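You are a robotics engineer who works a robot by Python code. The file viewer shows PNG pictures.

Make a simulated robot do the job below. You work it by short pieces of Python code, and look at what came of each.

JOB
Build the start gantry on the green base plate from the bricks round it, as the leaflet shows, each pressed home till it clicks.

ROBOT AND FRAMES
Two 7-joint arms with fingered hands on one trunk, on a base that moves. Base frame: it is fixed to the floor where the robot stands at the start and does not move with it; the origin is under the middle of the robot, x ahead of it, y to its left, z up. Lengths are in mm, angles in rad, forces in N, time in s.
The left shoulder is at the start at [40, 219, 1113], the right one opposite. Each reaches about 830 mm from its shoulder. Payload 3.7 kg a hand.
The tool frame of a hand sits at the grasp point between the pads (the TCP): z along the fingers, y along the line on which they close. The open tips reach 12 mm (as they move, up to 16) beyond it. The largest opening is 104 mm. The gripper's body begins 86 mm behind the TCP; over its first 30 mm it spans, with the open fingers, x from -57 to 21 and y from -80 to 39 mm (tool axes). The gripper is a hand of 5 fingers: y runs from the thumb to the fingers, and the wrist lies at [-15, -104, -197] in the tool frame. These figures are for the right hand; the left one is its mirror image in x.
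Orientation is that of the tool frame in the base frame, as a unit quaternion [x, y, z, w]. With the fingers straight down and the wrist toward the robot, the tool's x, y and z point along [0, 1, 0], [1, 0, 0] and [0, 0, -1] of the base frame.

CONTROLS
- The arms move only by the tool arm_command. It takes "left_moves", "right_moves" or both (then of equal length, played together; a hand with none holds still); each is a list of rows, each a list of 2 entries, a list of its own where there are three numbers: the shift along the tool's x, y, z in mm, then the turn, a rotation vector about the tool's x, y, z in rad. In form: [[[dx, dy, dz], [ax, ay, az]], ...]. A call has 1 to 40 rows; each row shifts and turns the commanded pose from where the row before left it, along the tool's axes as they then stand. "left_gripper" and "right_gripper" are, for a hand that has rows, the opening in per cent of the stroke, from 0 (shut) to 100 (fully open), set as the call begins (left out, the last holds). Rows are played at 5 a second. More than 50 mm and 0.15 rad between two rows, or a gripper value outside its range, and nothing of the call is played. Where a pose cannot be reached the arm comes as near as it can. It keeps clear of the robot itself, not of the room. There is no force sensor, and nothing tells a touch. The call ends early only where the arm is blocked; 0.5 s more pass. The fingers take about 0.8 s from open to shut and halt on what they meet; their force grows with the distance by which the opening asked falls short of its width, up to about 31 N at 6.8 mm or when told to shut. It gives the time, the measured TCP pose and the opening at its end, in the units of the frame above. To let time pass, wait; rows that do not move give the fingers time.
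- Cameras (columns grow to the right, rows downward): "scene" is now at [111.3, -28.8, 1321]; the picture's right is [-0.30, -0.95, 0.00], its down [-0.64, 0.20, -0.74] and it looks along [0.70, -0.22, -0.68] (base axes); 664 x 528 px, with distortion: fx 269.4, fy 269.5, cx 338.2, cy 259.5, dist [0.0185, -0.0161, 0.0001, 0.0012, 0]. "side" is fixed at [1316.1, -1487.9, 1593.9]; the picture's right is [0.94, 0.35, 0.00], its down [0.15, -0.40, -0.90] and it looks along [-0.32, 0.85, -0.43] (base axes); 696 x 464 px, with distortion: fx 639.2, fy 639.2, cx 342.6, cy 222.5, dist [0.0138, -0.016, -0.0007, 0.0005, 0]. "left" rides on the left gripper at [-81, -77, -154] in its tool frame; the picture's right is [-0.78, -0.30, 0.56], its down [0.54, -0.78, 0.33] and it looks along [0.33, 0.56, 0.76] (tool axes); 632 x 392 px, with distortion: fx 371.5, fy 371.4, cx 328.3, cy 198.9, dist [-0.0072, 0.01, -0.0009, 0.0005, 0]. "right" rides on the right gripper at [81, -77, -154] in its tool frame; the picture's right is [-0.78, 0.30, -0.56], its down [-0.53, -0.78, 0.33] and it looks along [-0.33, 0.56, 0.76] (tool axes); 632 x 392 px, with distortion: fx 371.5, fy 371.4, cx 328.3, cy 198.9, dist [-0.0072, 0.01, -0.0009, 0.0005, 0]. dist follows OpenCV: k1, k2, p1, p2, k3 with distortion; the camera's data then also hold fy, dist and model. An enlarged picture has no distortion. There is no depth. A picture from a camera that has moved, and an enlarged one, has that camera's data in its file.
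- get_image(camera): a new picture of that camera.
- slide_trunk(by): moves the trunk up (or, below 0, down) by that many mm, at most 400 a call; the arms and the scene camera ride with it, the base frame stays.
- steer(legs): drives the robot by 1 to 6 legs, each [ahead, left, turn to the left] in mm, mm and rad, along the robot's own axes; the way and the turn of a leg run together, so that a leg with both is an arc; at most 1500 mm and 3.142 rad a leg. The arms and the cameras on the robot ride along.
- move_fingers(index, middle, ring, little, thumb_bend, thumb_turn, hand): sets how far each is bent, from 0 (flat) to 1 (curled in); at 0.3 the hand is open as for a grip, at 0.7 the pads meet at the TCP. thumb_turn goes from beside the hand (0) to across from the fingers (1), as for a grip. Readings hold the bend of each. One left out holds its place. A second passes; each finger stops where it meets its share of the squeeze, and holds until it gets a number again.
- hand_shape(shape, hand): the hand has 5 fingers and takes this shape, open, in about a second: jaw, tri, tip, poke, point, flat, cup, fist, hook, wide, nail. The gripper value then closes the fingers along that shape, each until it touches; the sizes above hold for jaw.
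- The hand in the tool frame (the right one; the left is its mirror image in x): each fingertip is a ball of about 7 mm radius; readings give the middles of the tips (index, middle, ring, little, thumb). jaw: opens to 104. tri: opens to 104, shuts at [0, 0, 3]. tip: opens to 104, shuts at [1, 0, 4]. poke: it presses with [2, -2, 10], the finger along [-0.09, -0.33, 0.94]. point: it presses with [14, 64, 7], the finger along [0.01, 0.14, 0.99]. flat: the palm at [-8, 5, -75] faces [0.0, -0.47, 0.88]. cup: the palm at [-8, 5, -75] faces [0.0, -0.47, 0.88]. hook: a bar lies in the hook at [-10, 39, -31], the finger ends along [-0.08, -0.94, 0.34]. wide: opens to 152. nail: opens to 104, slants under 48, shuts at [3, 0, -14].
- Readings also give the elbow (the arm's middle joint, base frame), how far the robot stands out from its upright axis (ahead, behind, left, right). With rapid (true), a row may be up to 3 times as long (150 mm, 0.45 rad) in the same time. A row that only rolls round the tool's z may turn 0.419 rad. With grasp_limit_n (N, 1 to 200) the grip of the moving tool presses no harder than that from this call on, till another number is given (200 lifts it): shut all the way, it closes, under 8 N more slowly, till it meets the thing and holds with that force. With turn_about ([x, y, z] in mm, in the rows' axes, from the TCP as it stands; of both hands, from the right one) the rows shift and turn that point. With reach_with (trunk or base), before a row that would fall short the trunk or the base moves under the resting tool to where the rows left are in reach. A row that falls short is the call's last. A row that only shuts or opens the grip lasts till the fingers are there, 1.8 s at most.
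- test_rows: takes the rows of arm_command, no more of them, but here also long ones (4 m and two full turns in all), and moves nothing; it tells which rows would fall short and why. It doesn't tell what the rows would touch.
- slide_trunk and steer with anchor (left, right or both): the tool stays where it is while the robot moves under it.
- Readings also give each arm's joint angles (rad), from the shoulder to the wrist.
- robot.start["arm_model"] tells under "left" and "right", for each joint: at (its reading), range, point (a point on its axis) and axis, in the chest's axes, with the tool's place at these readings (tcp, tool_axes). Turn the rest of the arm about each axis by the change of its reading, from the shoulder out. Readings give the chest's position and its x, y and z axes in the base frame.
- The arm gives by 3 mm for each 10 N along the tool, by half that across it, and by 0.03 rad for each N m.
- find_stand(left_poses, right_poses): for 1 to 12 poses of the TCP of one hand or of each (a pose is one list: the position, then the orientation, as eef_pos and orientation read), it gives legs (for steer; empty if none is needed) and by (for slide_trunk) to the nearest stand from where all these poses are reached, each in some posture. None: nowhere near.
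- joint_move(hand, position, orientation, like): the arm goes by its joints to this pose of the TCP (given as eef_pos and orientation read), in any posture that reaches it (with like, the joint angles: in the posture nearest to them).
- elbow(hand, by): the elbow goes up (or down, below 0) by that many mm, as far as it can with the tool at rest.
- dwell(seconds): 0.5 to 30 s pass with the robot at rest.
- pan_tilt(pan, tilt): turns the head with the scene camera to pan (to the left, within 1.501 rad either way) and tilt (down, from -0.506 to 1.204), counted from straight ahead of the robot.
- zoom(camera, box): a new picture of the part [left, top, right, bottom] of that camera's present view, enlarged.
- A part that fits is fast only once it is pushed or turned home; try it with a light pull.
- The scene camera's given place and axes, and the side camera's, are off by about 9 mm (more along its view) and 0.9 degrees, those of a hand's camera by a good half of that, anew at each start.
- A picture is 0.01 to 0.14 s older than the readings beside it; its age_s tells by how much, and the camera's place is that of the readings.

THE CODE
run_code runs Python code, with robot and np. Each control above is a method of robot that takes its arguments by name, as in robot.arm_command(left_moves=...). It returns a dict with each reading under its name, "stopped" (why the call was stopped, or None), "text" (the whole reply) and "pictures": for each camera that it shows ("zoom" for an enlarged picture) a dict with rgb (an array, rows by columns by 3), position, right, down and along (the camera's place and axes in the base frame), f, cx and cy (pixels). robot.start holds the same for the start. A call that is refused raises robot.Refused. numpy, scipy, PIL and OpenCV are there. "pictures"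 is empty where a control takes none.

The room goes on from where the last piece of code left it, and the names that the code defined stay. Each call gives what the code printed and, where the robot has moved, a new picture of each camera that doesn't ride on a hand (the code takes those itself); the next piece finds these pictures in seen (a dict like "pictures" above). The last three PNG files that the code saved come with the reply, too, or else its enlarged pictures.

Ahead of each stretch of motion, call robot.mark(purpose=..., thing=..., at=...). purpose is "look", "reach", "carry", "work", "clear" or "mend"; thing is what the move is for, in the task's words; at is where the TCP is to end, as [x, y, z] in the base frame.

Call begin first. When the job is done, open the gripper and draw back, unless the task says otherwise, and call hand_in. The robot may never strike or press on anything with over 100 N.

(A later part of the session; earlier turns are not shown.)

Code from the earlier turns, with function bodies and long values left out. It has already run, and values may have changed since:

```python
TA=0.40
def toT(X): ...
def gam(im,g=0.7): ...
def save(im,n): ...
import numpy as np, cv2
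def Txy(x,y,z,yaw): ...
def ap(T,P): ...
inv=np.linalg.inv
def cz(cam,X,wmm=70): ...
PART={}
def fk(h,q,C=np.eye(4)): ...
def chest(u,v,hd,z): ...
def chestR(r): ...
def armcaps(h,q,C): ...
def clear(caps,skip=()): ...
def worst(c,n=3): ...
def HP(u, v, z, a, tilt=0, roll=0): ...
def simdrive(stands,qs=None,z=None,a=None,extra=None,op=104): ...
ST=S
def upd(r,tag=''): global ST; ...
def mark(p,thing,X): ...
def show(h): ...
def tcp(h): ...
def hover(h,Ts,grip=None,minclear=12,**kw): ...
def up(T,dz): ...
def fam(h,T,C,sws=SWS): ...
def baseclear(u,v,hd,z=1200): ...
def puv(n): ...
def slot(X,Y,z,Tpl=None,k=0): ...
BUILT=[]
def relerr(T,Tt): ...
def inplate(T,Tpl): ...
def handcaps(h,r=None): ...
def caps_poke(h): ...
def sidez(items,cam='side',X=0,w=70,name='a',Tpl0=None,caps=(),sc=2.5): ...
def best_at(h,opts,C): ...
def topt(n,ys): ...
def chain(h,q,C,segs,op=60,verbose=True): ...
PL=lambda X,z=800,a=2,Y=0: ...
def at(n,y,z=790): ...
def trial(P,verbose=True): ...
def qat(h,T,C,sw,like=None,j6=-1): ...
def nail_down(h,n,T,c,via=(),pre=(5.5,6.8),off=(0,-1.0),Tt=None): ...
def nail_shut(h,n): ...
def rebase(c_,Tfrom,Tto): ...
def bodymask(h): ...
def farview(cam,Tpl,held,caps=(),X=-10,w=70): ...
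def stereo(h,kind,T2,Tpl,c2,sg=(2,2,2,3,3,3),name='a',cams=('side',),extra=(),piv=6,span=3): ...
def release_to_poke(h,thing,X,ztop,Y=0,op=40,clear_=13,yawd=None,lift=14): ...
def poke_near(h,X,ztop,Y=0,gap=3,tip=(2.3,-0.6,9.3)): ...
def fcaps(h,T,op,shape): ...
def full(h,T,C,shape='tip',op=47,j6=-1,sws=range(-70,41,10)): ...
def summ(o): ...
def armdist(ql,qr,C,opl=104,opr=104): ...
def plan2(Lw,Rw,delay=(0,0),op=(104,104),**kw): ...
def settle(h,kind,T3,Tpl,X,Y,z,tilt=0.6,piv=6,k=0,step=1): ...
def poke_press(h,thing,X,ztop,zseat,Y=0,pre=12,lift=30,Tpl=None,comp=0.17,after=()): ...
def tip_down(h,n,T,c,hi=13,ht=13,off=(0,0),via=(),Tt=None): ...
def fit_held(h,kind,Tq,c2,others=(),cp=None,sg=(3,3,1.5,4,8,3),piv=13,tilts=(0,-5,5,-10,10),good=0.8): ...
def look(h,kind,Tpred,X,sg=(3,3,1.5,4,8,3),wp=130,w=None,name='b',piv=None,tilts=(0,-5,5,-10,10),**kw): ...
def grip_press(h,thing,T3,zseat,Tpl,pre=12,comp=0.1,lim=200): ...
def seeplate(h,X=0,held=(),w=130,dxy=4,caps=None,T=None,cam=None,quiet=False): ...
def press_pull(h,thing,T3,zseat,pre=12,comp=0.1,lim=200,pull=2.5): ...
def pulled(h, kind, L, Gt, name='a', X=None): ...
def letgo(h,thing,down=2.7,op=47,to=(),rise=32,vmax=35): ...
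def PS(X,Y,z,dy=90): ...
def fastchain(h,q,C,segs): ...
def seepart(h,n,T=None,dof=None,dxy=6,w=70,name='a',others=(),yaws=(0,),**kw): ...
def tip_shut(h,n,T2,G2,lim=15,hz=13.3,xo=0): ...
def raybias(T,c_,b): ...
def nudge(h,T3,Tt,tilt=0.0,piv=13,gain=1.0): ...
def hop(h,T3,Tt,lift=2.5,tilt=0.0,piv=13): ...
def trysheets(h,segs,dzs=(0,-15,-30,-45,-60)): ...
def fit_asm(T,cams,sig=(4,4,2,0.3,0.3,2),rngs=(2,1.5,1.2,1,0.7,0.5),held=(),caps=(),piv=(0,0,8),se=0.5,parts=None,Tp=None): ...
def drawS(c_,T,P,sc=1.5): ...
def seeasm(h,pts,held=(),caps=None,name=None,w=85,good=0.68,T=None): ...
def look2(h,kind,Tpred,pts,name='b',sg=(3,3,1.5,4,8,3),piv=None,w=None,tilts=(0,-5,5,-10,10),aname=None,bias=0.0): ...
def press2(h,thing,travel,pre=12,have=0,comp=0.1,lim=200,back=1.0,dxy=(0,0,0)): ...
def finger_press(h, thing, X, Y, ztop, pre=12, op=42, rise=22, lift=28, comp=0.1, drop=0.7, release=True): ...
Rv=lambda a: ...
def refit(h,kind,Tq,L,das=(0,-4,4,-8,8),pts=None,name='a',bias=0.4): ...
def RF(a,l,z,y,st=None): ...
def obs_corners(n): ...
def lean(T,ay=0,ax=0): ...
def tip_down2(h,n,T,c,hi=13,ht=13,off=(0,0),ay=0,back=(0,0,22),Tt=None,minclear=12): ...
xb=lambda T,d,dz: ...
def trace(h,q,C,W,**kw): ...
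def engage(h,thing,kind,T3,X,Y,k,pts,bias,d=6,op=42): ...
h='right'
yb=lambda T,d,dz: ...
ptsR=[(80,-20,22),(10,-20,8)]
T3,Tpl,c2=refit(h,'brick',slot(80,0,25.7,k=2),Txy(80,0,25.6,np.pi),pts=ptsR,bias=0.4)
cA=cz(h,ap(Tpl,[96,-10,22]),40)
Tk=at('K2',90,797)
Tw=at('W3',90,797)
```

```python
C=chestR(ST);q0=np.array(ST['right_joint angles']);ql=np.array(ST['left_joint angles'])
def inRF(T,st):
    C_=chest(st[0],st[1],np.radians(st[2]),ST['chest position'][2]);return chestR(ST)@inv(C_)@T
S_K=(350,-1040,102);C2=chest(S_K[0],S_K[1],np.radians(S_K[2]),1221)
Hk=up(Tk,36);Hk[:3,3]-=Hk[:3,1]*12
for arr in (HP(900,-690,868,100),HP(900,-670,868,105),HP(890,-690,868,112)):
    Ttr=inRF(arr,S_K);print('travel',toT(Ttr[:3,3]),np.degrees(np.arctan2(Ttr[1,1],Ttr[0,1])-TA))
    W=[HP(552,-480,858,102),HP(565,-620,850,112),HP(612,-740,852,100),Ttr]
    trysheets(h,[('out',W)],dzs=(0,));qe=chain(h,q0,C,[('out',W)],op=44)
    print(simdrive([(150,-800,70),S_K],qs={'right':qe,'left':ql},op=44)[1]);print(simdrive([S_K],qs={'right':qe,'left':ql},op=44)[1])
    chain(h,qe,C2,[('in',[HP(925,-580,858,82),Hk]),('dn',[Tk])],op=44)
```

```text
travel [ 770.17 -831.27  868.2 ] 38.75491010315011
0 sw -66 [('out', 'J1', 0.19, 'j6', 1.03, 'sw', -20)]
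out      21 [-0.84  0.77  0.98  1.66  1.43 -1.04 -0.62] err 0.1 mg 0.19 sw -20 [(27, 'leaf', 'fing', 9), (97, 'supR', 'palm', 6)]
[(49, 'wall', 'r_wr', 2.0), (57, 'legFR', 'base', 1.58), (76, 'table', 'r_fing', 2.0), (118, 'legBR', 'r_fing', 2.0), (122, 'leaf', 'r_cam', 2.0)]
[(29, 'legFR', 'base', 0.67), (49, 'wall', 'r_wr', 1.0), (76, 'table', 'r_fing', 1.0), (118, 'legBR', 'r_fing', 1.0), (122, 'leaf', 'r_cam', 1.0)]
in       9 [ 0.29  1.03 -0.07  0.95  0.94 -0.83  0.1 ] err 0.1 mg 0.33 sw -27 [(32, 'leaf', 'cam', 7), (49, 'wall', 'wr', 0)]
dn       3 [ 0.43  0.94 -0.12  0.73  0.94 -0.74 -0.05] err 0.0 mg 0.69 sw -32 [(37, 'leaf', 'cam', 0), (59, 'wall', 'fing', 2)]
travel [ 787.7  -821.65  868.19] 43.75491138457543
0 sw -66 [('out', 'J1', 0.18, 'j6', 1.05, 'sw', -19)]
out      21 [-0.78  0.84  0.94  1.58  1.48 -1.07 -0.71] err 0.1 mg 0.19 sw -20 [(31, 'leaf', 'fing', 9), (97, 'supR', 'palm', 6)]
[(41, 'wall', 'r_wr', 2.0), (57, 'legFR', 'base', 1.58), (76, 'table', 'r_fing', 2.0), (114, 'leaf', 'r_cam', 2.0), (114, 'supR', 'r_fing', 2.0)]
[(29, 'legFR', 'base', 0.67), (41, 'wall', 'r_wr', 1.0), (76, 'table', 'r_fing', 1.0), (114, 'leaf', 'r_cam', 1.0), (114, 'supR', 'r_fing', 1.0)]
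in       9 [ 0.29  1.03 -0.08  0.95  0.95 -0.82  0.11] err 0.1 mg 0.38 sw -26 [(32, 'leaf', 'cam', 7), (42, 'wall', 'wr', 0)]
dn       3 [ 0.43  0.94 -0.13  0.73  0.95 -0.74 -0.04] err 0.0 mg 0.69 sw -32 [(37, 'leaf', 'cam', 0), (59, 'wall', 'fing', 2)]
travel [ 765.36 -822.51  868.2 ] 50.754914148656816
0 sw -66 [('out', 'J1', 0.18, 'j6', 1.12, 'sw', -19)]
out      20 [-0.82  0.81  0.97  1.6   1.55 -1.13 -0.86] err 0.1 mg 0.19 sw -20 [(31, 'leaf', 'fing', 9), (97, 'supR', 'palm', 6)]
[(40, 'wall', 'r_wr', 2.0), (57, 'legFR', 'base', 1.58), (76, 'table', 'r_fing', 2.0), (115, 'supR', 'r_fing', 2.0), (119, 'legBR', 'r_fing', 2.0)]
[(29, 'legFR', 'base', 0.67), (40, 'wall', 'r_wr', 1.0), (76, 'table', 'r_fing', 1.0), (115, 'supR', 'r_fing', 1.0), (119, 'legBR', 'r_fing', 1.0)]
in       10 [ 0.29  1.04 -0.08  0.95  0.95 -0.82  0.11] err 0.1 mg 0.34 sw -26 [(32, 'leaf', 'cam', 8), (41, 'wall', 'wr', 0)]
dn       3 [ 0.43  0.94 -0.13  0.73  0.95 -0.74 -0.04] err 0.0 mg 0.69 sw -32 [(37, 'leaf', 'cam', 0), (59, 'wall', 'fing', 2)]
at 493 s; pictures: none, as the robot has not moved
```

```python
Ttr=inRF(HP(878,-685,868,100),S_K)
W=[HP(550,-480,860,102),HP(562,-620,850,112),HP(605,-742,852,100),Ttr]
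mark('reach','black brick',Tk[:3,3])
hover(h,W,vmax=44,wmax=0.14,minclear=25)
legs,w=simdrive([(140,-830,72),S_K],op=44);print(legs,w);assert w[0][0]>55
upd(robot.steer(legs=[[float(x) for x in l] for l in legs]),'steer');show(h)
C=chestR(ST);print(fam(h,Tk,C)['d'])
chain(h,np.array(ST['right_joint angles']),C,[('in',[HP(925,-580,858,82),Hk]),('dn',[Tk])],op=44)
```

```text
sim 20 {'q': array([-0.84,  0.76,  0.96,  1.74,  1.38, -1.02, -0.54]), 'err': np.float64(0.1), 'margin': np.float64(0.17), 'sw': -20, 'worst': [(37, 'leaf', 'fing', 8), (99, 'supR', 'palm', 5), (102, 'legFR', 'fing', 9)]}
right tcp [ 765.69 -809.04  865.3 ] ypr [38.73  0.25  0.05] w 43.9 elbow [ 403.97 -910.38 1033.9 ] q [-0.69  0.68  0.98  1.74  1.27 -1.17 -0.57] chest [ 199.45 -518.72   40.76] 1222.1 t 497.7
[[-295.77625927740985, -124.39838167615196, 0.5453293415816395], [-201.0099630853697, -223.24418060796566, 0.5235987755982989]] [(66, 'legFR', 'base', 1.67), (72, 'wall', 'r_wr', 2.0), (76, 'table', 'r_fing', 1.46), (106, 'supR', 'r_fing', 2.0), (107, 'leaf', 'r_fing', 1.33)]
right tcp [ 881.04 -716.99  866.  ] ypr [97.68  0.36 -0.02] w 43.9 elbow [  780.4  -1077.78  1034.8 ] q [-0.69  0.68  0.98  1.74  1.27 -1.17 -0.58] chest [  340.76 -1050.64    99.66] 1221.8 t 502.0
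601.6509910191854
in       10 [ 0.5   0.89  0.02  0.79  0.78 -0.89 -0.08] err 0.1 mg 0.49 sw -45 [(32, 'leaf', 'cam', 9), (58, 'wall', 'wr', 4)]
dn       3 [ 0.67  0.82 -0.02  0.49  0.79 -0.75 -0.26] err 0.0 mg 0.45 sw 0 [(25, 'leaf', 'fore', 2), (59, 'wall', 'fing', 2)]
at 502 s; pictures: scene, side
```

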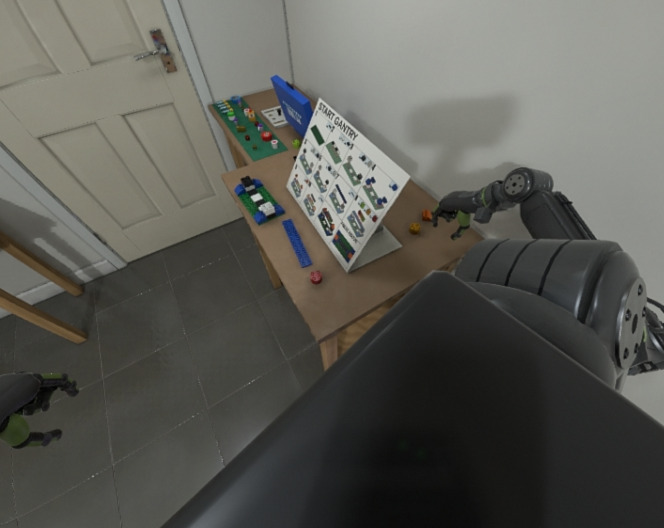

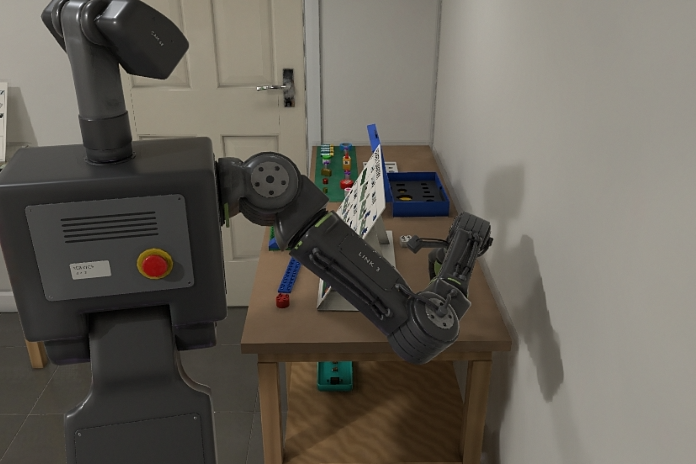

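```python
hover(h,[HP(925,-580,858,82),Hk],grip=44,vmax=38,minclear=25)
T,c,G=seepart(h,'K2',name='a')
To,co,Go=seepart(h,'W3',name='b',dxy=8,yaws=(0,-4,4))
```

```text
sim 10 {'q': array([ 0.5 ,  0.89,  0.02,  0.79,  0.78, -0.89, -0.08]), 'err': np.float64(0.1), 'margin': np.float64(0.49), 'sw': -45, 'worst': [(32, 'leaf', 'cam', 9), (58, 'wall', 'wr', 4), (68, 'supR', 'cam', 7)]}
right tcp [ 928.7 -457.9  833.4] ypr [69.49 -0.11 -0.12] w 45.6 elbow [ 771.11 -824.47 1052.9 ] q [ 0.48  0.88  0.06  0.81  0.76 -0.9  -0.09] chest [  339.05 -1049.04    99.66] 1221.2 t 505.1
K2 right [ 931.17 -447.46  779.36] yaw -20.60 [(282, 314, 0.05)] tips in part [ -0.55  18.89  50.79  -0.27 -42.21  52.39]
W3 right [ 862.45 -319.23  779.69] yaw 6.16 [(298, 304, 0.051)] tips in part [  62.58 -117.75   50.45   35.31 -172.43   52.05]
at 505 s; pictures: scene, side, a.png, b.png
```

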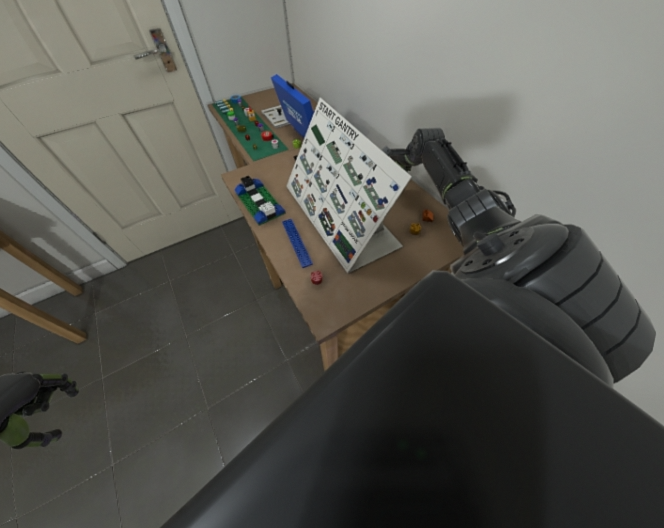

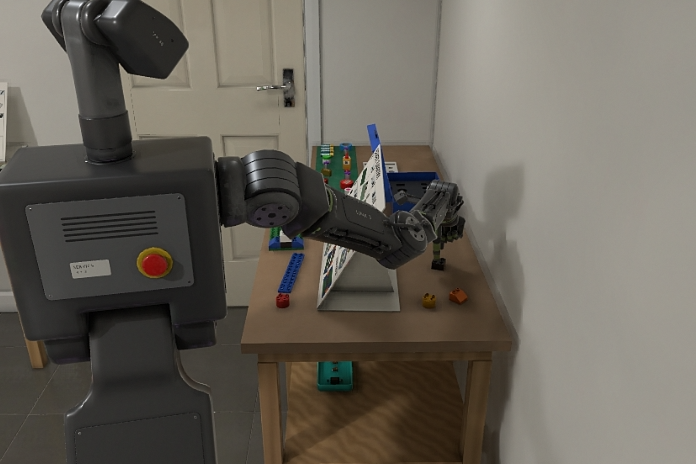

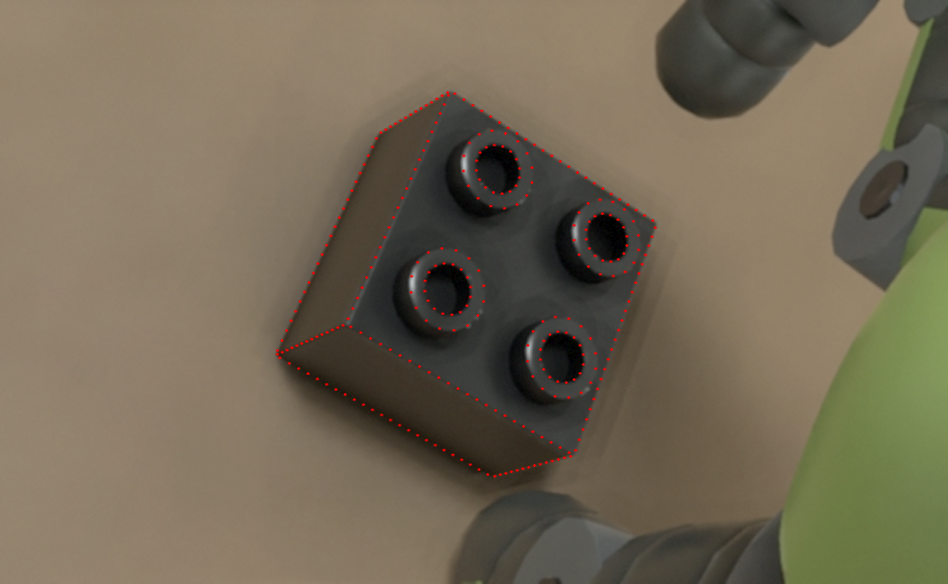

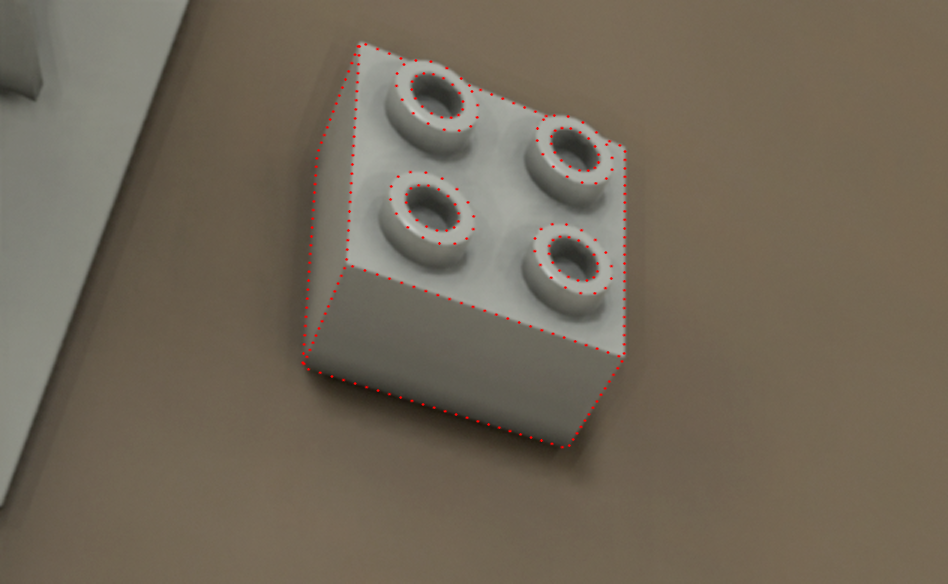

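```python
PART['W3'][1]=To
T2,c2,G2=tip_down2(h,'K2',T,c,hi=12.3,ht=11.5,minclear=18)
f=ap(inv(G2),np.array(ST[h+'_fingertips'])[[0,4]]);m=f.mean(0)
assert abs(m[0])<4 and abs(m[1])<4
T3,c3,Gp=tip_shut(h,'K2',T2,G2,lim=15,hz=11.8,xo=0)
Gs=inv(tcp(h))@T3;print(np.array(ST['right_fingertips'])[[0,4]])
```

```text
5 {'q': array([ 0.61,  0.81,  0.03,  0.54,  0.78, -0.73, -0.25]), 'err': np.float64(0.0), 'margin': np.float64(0.51), 'sw': -51, 'worst': [(30, 'leaf', 'fore', 4), (59, 'wall', 'fing', 2), (65, 'supR', 'cam', 4)]}
right tcp [ 932.53 -446.27  794.1 ] ypr [69.37 -1.84  0.19] w 45.6 elbow [ 751.41 -798.12 1054.7 ] q [ 0.6   0.81  0.04  0.56  0.79 -0.74 -0.25] chest [  339.03 -1048.82    99.66] 1221.2 t 506.6
K2 right [ 931.52 -448.02  779.62] yaw -20.74 [(258, 295, 0.061)] tips in part [ -1.84  31.14  11.85  -1.41 -29.98  11.61]
corr [ 1.63 -0.58  0.07] w 27.7
K2 right [ 932.39 -448.36  779.98] yaw -20.87 [(235, 259, 0.063)] tips in part [ -0.63  18.79  10.72   0.07 -22.54  11.19]
[[  0.2  19.    4.3]
 [ -0.3 -22.3   2.6]]
at 508 s; pictures: scene, side, a.png
```

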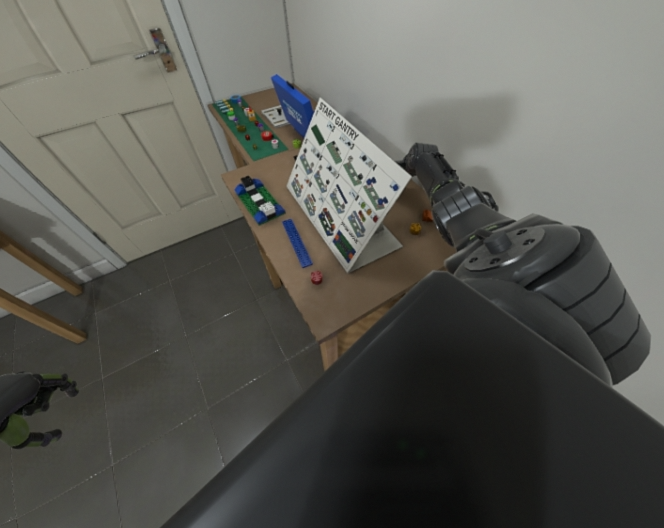

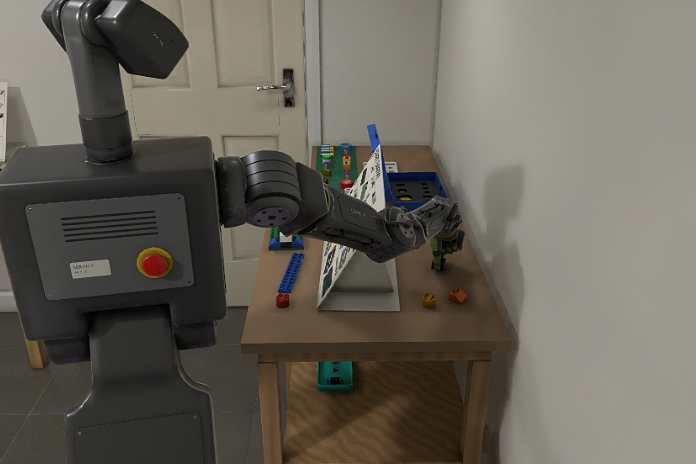

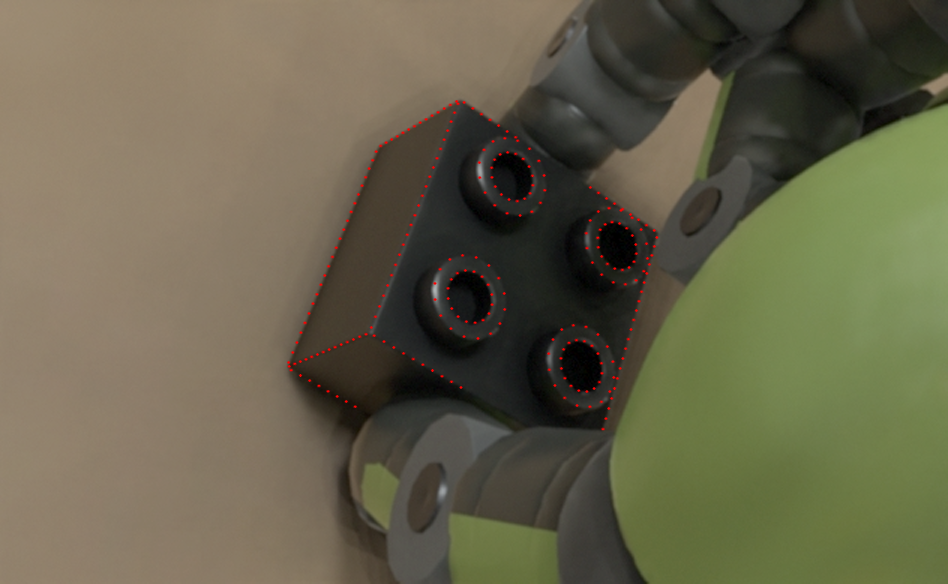

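```python
T0=tcp(h);C=chestR(ST);q0=np.array(ST['right_joint angles'])
Wo=[yb(T0,-4,16),HP(930,-500,845,74),HP(920,-600,862,86),HP(890,-690,872,100)];qe=chain(h,q0,C,[('out',Wo)],op=35)
Th=slot(80,0,44.8+13,k=1)@inv(Gs);print(toT(Th[:3,3]),np.degrees(np.arctan2(Th[1,1],Th[0,1])-TA))
for st in [(140,-620,30),(140,-640,45),(130,-700,45),(150,-580,30)]:
    Cx=chest(st[0],st[1],np.radians(st[2]),1222);Te=fk(h,qe,Cx)[0];print(st,simdrive([(150,-860,72),st],qs={'right':qe,'left':ql},op=44)[1][:2],simdrive([st],qs={'right':qe,'left':ql},op=44)[1][:2],toT(Te[:3,3]))
    chain(h,qe,Cx,[('in',[HP(605,-800,872,80),HP(558,-620,875,98),HP(545,-450,878,95),up(Th,14),Th])],op=35)
```

```text
out      10 [-0.69  0.79  0.92  1.64  1.35 -1.12 -0.6 ] err 0.1 mg 0.47 sw -27 [(34, 'leaf', 'cam', 3), (55, 'wall', 'wr', 5)]
[ 530.23 -323.8   852.14] 91.93542266909753
(140, -620, 30) [(59, 'wall', 'r_wr', 0.0), (78, 'legFR', 'base', 0.5)] [(59, 'wall', 'r_wr', 0.0), (75, 'legFR', 'base', 0.5)] [  668.67 -1011.81   873.91]
in       22 [ 0.64  0.1  -0.76  1.47  0.71 -1.22 -0.3 ] err 0.1 mg 0.45 sw -59 [(43, 'leaf', 'fing', 10), (103, 'supR', 'palm', 12)]
(140, -640, 45) [(59, 'wall', 'r_wr', 0.0), (78, 'legFR', 'base', 0.5)] [(59, 'legFR', 'base', 0.42), (59, 'wall', 'r_wr', 0.0)] [ 752.07 -881.63  873.91]
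in       20 [ 0.51  0.3  -0.59  1.66  0.66 -1.25 -0.19] err 0.1 mg 0.3 sw -58 [(49, 'leaf', 'fing', 8), (103, 'supR', 'palm', 10)]
(130, -700, 45) [(59, 'wall', 'r_wr', 0.0), (78, 'legFR', 'base', 0.5)] [(59, 'wall', 'r_wr', 0.0), (72, 'legFR', 'base', 0.5)] [ 742.07 -941.63  873.91]
in       20 [ 0.66  0.18 -0.64  1.4   0.67 -1.18 -0.22] err 0.1 mg 0.34 sw -59 [(47, 'leaf', 'fing', 8), (103, 'supR', 'palm', 10)]
(150, -580, 30) [(59, 'wall', 'r_wr', 0.0), (78, 'legFR', 'base', 0.5)] [(59, 'wall', 'r_wr', 0.0), (66, 'legFR', 'base', 0.42)] [ 678.67 -971.81  873.91]
in       22 [ 0.55  0.19 -0.74  1.65  0.71 -1.27 -0.28] err 0.1 mg 0.39 sw -59 [(43, 'leaf', 'fing', 10), (103, 'supR', 'palm', 12)]
at 508 s; pictures: none, as the robot has not moved
```

```python
mark('carry','black brick',up(Th,-13)[:3,3])
hover(h,Wo,vmax=38,acc=9,minclear=25)
legs,w=simdrive([(130,-690,45)],op=44);print(legs,w);assert w[0][0]>50
upd(robot.steer(legs=[[float(x) for x in l] for l in legs]),'steer');show(h)
Tq=tcp(h)@Gs;cp=handcaps(h);c2=cz(h,ap(Tq,[0,0,10]),65);Ts,st=fit_held(h,'brick',Tq,c2,[],cp,(3,3,1.5,4,8,3),12,(0,-5,5,-10,10));print(st,relerr(Ts,Tq))
assert st[0][0]>0.6*st[0][1]
Gs=inv(tcp(h))@raybias(Ts,c2,0.3);Th=slot(80,0,44.8+13,k=1)@inv(Gs)
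hover(h,[HP(605,-790,872,80),HP(558,-620,875,98),HP(545,-450,880,95),up(Th,14),Th],vmax=44,wmax=0.14,acc=10,minclear=25)
ptsR=[(80,-15,35),(10,-20,8)]
T2,Tpl,c2=look2(h,'brick',tcp(h)@Gs,ptsR,aname='a',bias=0.3)
```

```text
sim 11 {'q': array([-0.68,  0.79,  0.92,  1.64,  1.35, -1.12, -0.6 ]), 'err': np.float64(0.1), 'margin': np.float64(0.47), 'sw': -27, 'worst': [(34, 'leaf', 'fore', 0), (55, 'wall', 'wr', 6), (65, 'supR', 'cam', 1)]}
right tcp [ 889.51 -688.22  867.5 ] ypr [99.97 -0.23 -0.43] w 26.4 elbow [  797.72 -1056.33  1042.5 ] q [-0.65  0.77  0.92  1.64  1.32 -1.13 -0.61] chest [  338.96 -1049.76    99.66] 1221.0 t 511.2
[[290.2342033332908, 320.31899397120134, -0.9539297384485335]] [(61, 'wall', 'r_wr', 0.0), (71, 'legFR', 'base', 0.5), (76, 'table', 'r_fing', 0.17), (118, 'leaf', 'r_cam', 0.0), (118, 'supR', 'r_fing', 0.0)]
right tcp [ 743.31 -915.64  867.3 ] ypr [47.63 -0.15 -0.21] w 26.4 elbow [  398.55 -1068.55  1040.7 ] q [-0.65  0.77  0.92  1.64  1.32 -1.13 -0.61] chest [ 121.61 -701.54   47.44] 1222.5 t 514.4
[(213, 256, 0.049)] [ 0.72  0.5  -0.57  0.85 -0.12  0.31]
sim 19 {'q': array([ 0.65,  0.22, -0.61,  1.41,  0.67, -1.2 , -0.21]), 'err': np.float64(0.1), 'margin': np.float64(0.35), 'sw': -59, 'worst': [(49, 'leaf', 'fing', 8), (104, 'supR', 'palm', 9), (120, 'legFR', 'fing', 8)]}
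right tcp [ 530.66 -323.38  852.  ] ypr [91.45 -0.72  0.08] w 26.3 elbow [ 486.98 -710.96  982.6 ] q [ 0.65  0.22 -0.6   1.42  0.67 -1.21 -0.21] chest [ 119.96 -699.53   47.44] 1222.3 t 519.2
asm right [ 528.78 -242.82  779.51] yaw -88.25 tilt [ 0.06 -0.09] [(464, 648, 0.097), (628, 902, 0.096)] sd [0.08 0.07 0.23 0.03]
brick [(240, 258, 0.058)] in plate [80.37  0.01 58.2   0.31 -0.35 -0.38] tips in plate [ 62.1  -1.   69.8 102.9  -0.9  70.2]
at 519 s; pictures: scene, side, a.png, b.png
```

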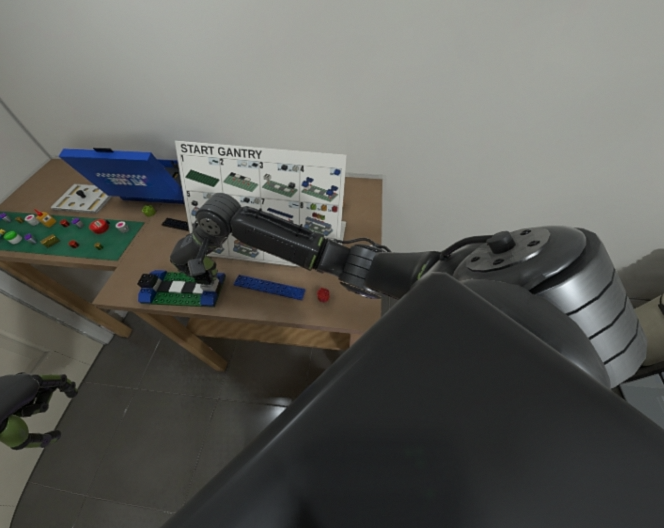

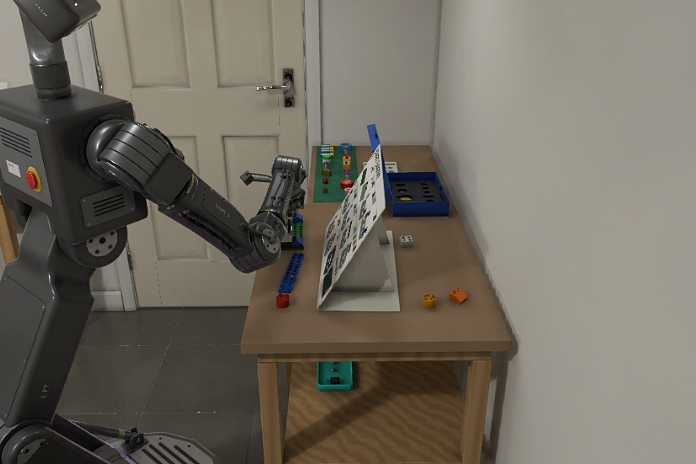

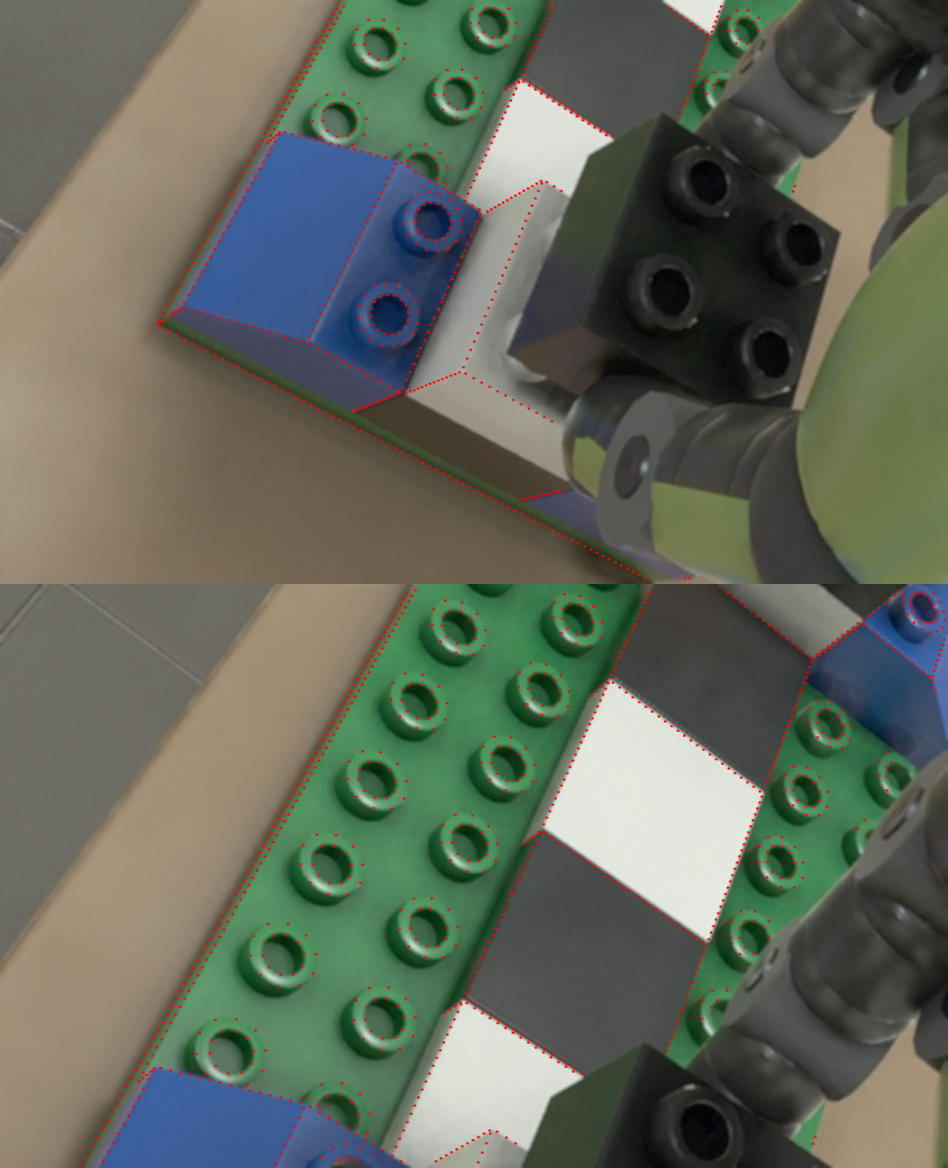

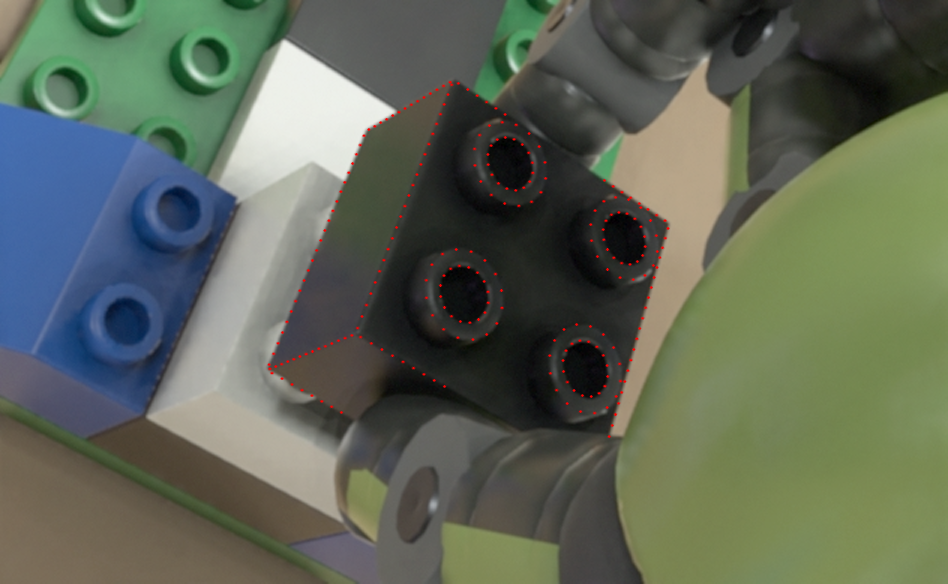

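```python
Tq=settle(h,'brick',T2,Tpl,80,0,44.8+3.2,tilt=0.6,piv=12,k=1)
T3,Tpl,c2=look2(h,'brick',Tq,ptsR,bias=0.3)
```

```text
move [-0.09  0.13 10.2  -0.21  0.19 -0.37]
right tcp [ 528.43 -322.76  843.2 ] ypr [91.93 -1.08  0.11] w 26.3 elbow [ 486.47 -714.98  982.8 ] q [ 0.64  0.22 -0.61  1.41  0.67 -1.18 -0.23] chest [ 119.96 -699.53   47.44] 1222.3 t 520.3
asm right [ 528.04 -243.02  779.47] yaw -88.27 tilt [0.03 0.02] [(465, 610, 0.086), (621, 900, 0.087)] sd [0.08 0.06 0.22 0.03]
brick [(239, 256, 0.055)] in plate [80.44 -1.13 49.18  0.27 -0.14  0.1 ] tips in plate [ 62.3  -2.3  60.9 103.1  -1.8  61.2]
at 520 s; pictures: scene, side, b.png
```

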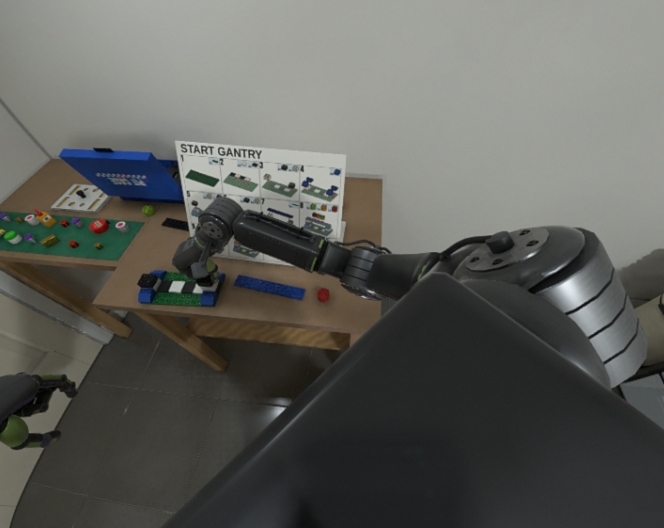

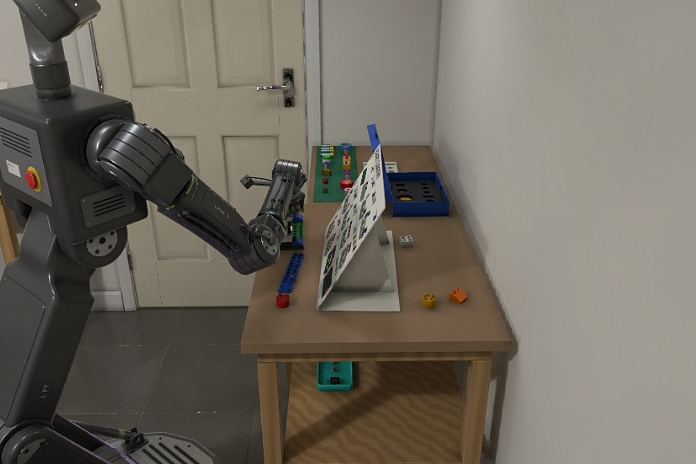

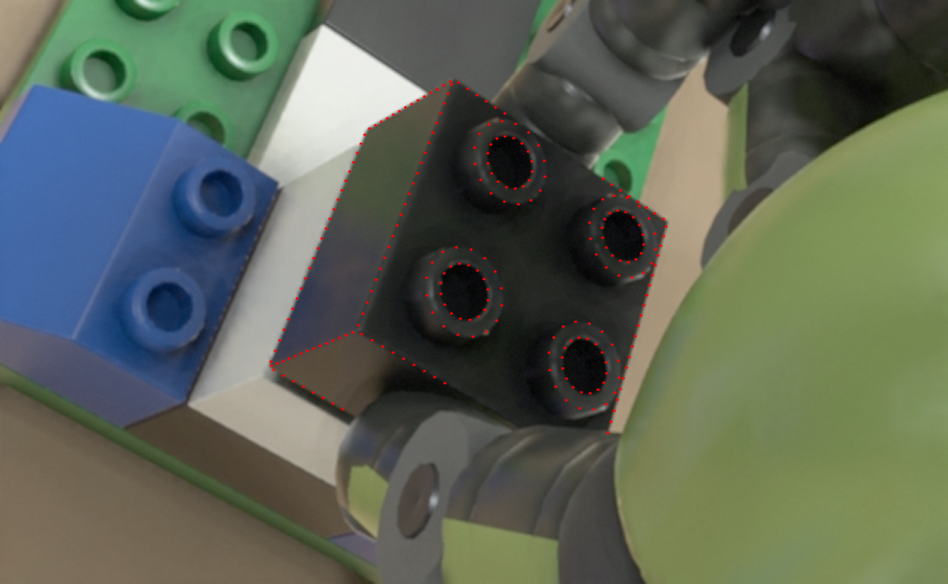

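```python
Tt=slot(80.05,-0.1,49.18-0.6,Tpl,k=1)
Tq=hop(h,T3,Tt,lift=2.0,tilt=0.0,piv=12)
T3,Tpl,c2=look2(h,'brick',Tq,ptsR,bias=0.3)
```

```text
move [-1.09  0.34  0.6  -0.   -0.    0.1 ]
right tcp [ 532.01 -324.81  843.4 ] ypr [91.93 -1.08  0.11] w 26.3 elbow [ 487.99 -714.21  983.2 ] q [ 0.64  0.22 -0.61  1.41  0.68 -1.18 -0.23] chest [ 120.   -699.44   47.44] 1222.3 t 521.4
asm right [ 528.06 -242.3   779.6 ] yaw -88.20 tilt [ 0.01 -0.02] [(472, 640, 0.088), (632, 908, 0.097)] sd [0.08 0.06 0.22 0.03]
brick [(242, 257, 0.05)] in plate [80.46  0.88 49.09  0.53 -0.25  0.83] tips in plate [ 62.3  -0.6  60.8 103.1  -0.1  61.1]
at 521 s; pictures: scene, side, b.png
```

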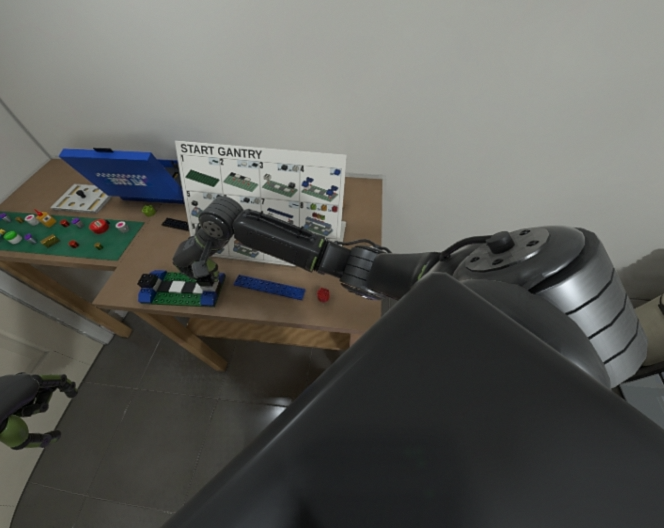

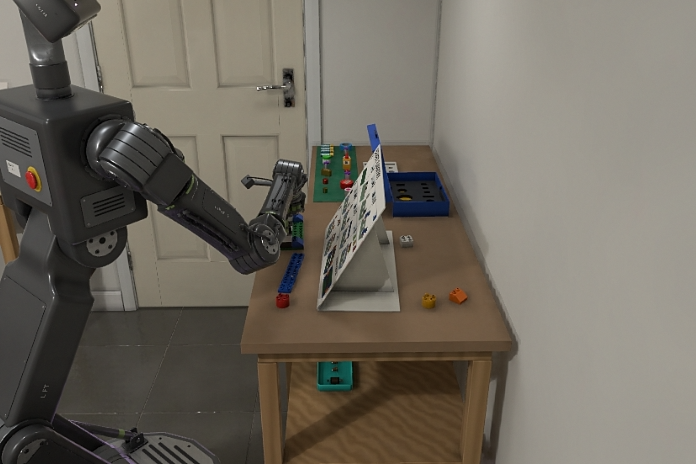

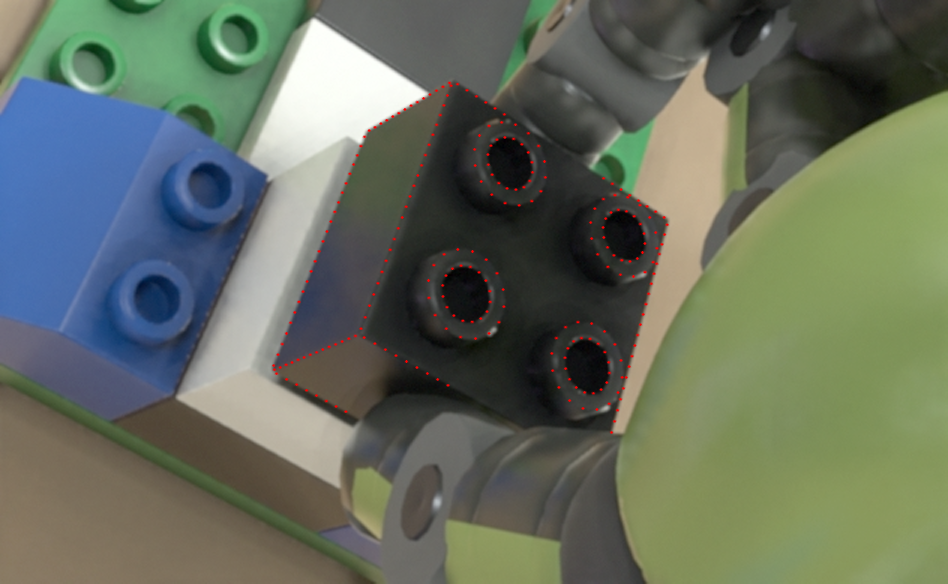

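```python
Tt=slot(80.05,0.05,49.09-0.1,Tpl,k=1)
Tq=hop(h,T3,Tt,lift=2.0,tilt=0.0,piv=12)
T3,Tpl,c2=look2(h,'brick',Tq,ptsR,bias=0.3)
```

```text
move [ 0.72  0.38  0.11 -0.   -0.01  0.83]
right tcp [ 531.76 -324.38  843.8 ] ypr [90.87 -0.94  0.04] w 26.3 elbow [ 484.5  -713.49  980.6 ] q [ 0.64  0.22 -0.6   1.41  0.66 -1.18 -0.21] chest [ 120.   -699.44   47.44] 1222.3 t 522.3
asm right [ 527.56 -244.29  779.12] yaw -88.33 tilt [ 0.08 -0.07] [(485, 653, 0.093), (647, 915, 0.093)] sd [0.08 0.07 0.22 0.03]
brick [(240, 257, 0.057)] in plate [80.05  0.73 49.51  0.47 -0.26 -0.26] tips in plate [ 61.8  -0.4  61.2 102.6  -0.6  61.5]
at 522 s; pictures: scene, side, b.png
```

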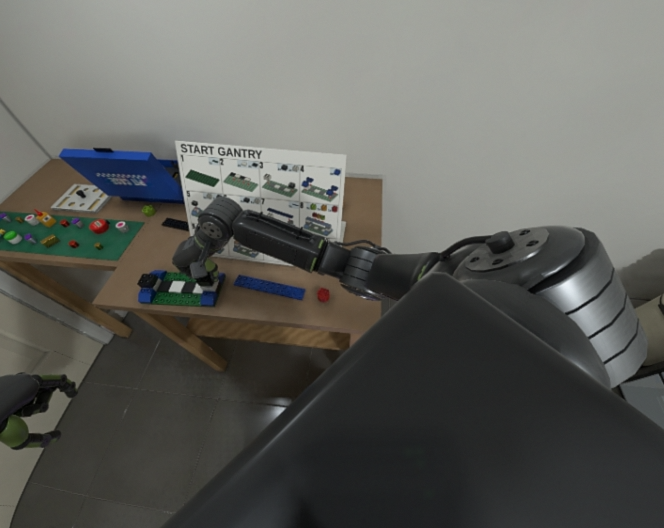

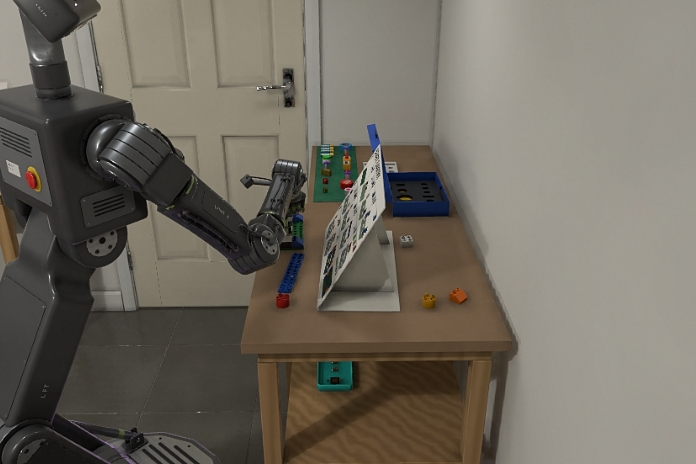

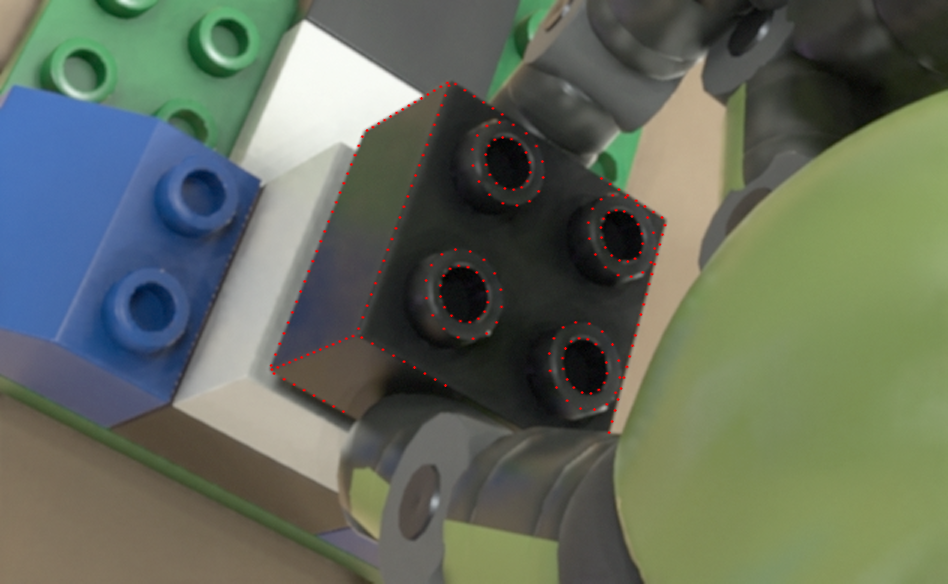

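```python
Tq=nudge(h,T3,slot(80,0.05,47.6,Tpl,k=1),piv=12)
T3,Tpl,c2=look2(h,'brick',Tq,ptsR,bias=0.3)
```

```text
move [ 0.57 -0.05  1.91  0.    0.   -0.26]
right tcp [ 531.22 -323.07  841.5 ] ypr [91.45 -0.86  0.17] w 26.3 elbow [ 486.   -711.74  983.3 ] q [ 0.64  0.22 -0.61  1.4   0.66 -1.18 -0.22] chest [ 119.88 -699.72   47.44] 1222.3 t 523.5
asm right [ 528.76 -243.85  780.34] yaw -88.41 tilt [-0.03 -0.02] [(477, 647, 0.084), (635, 905, 0.104)] sd [0.08 0.06 0.21 0.03]
brick [(245, 257, 0.049)] in plate [79.45  0.73 47.07  0.43 -0.3   0.14] tips in plate [ 61.2  -0.6  58.6 102.   -0.4  58.9]
at 523 s; pictures: scene, side, b.png
```

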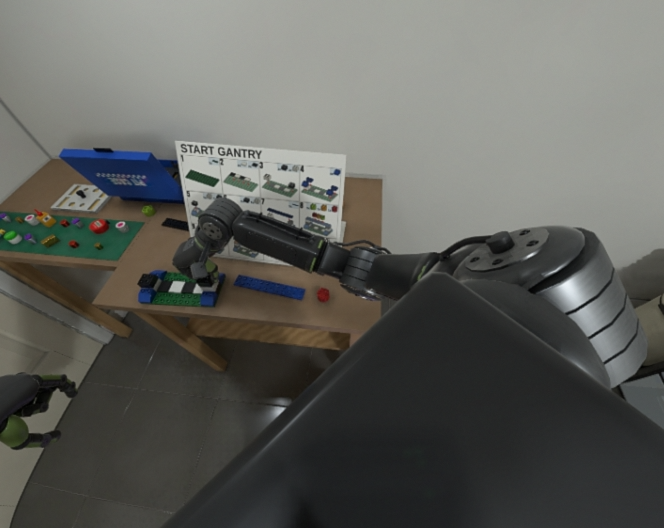

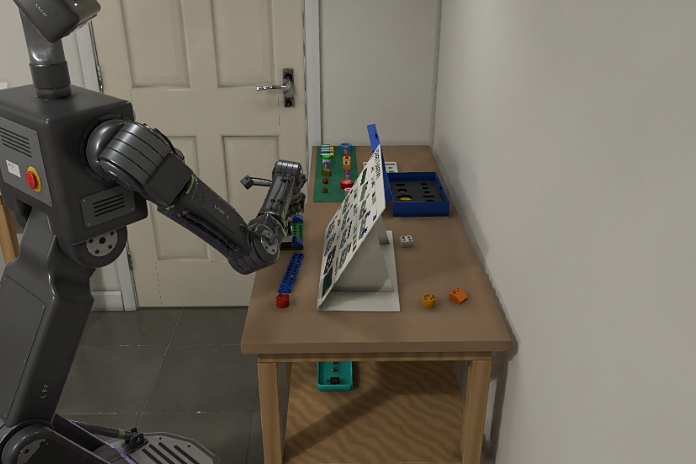

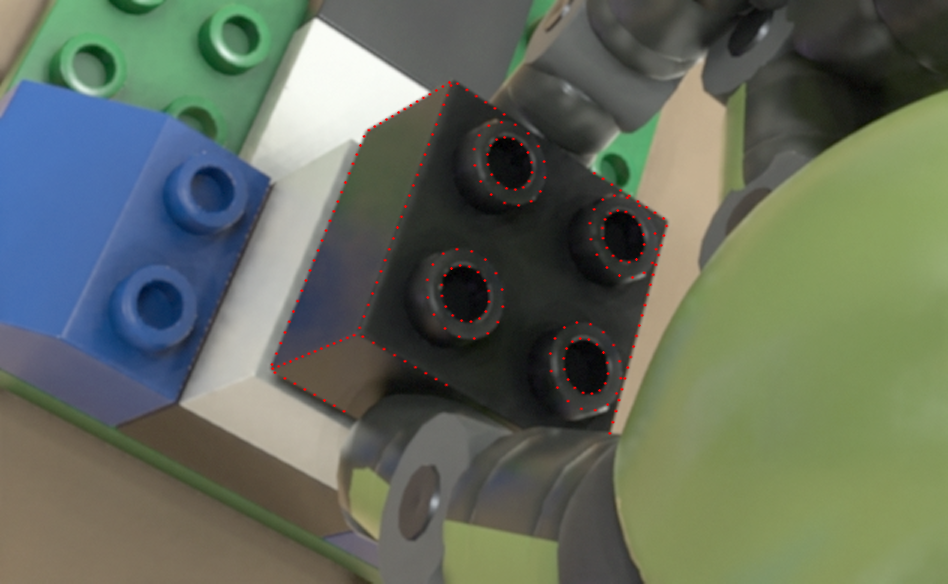

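```python
T3,Tpl,c2=engage(h,'black brick','brick',T3,80,0,1,ptsR,-0.5)
e=inplate(T3,Tpl);assert abs(e[0]-80)<1 and abs(e[1])<1 and e[2]<48.6
finger_press(h,'black brick',80,-0.3,64.0,pre=13,release=False,lift=20,drop=0.0,rise=27)
T3,Tpl,c2=refit(h,'brick',slot(80,0,44.9,k=1),Txy(80,0,44.8,np.pi/2),pts=ptsR,bias=-0.5)
cA=cz(h,ap(Tpl,[96,-10,38]),45);save(gam(cA['rgb'],0.6),'b')
```

```text
went 0.6689085961063483
right tcp [ 530.56 -324.64  837.8 ] ypr [91.45 -0.86  0.17] w 44.3 elbow [ 485.76 -713.59  979.2 ] q [ 0.63  0.22 -0.61  1.4   0.66 -1.17 -0.22] chest [ 119.9  -699.4    47.44] 1222.3 t 525.8
asm right [ 528.08 -242.65  778.52] yaw -88.48 tilt [ 0.05 -0.03] [(491, 622, 0.088), (639, 891, 0.096)] sd [0.09 0.06 0.21 0.03]
brick [(279, 311, 0.052)] in plate [79.79  0.33 47.25  0.9   0.1   0.11] tips in plate [ 51.4  -0.5  54.8 111.   -1.2  54.8]
16 0.62
right tcp [ 530.78 -350.57  874.9 ] ypr [91.32  0.11  0.02] w 45.1 elbow [ 499.18 -732.19  981.9 ] q [ 0.63  0.29 -0.58  1.57  0.69 -1.3  -0.16] chest [ 119.84 -699.81   47.45] 1222.3 t 529.4
asm right [ 527.34 -241.68  780.51] yaw -88.39 tilt [ 0.12 -0.08] [(613, 813, 0.111), (746, 1015, 0.105)] sd [0.09 0.06 0.2  0.03]
brick [(209, 222, 0.058)] in plate [80.05  0.16 44.54  0.37  0.14  0.02] tips in plate [ 79.8  -1.   91.4 139.4  -1.7  92.2]
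at 529 s; pictures: scene, side, a.png, b.png
```

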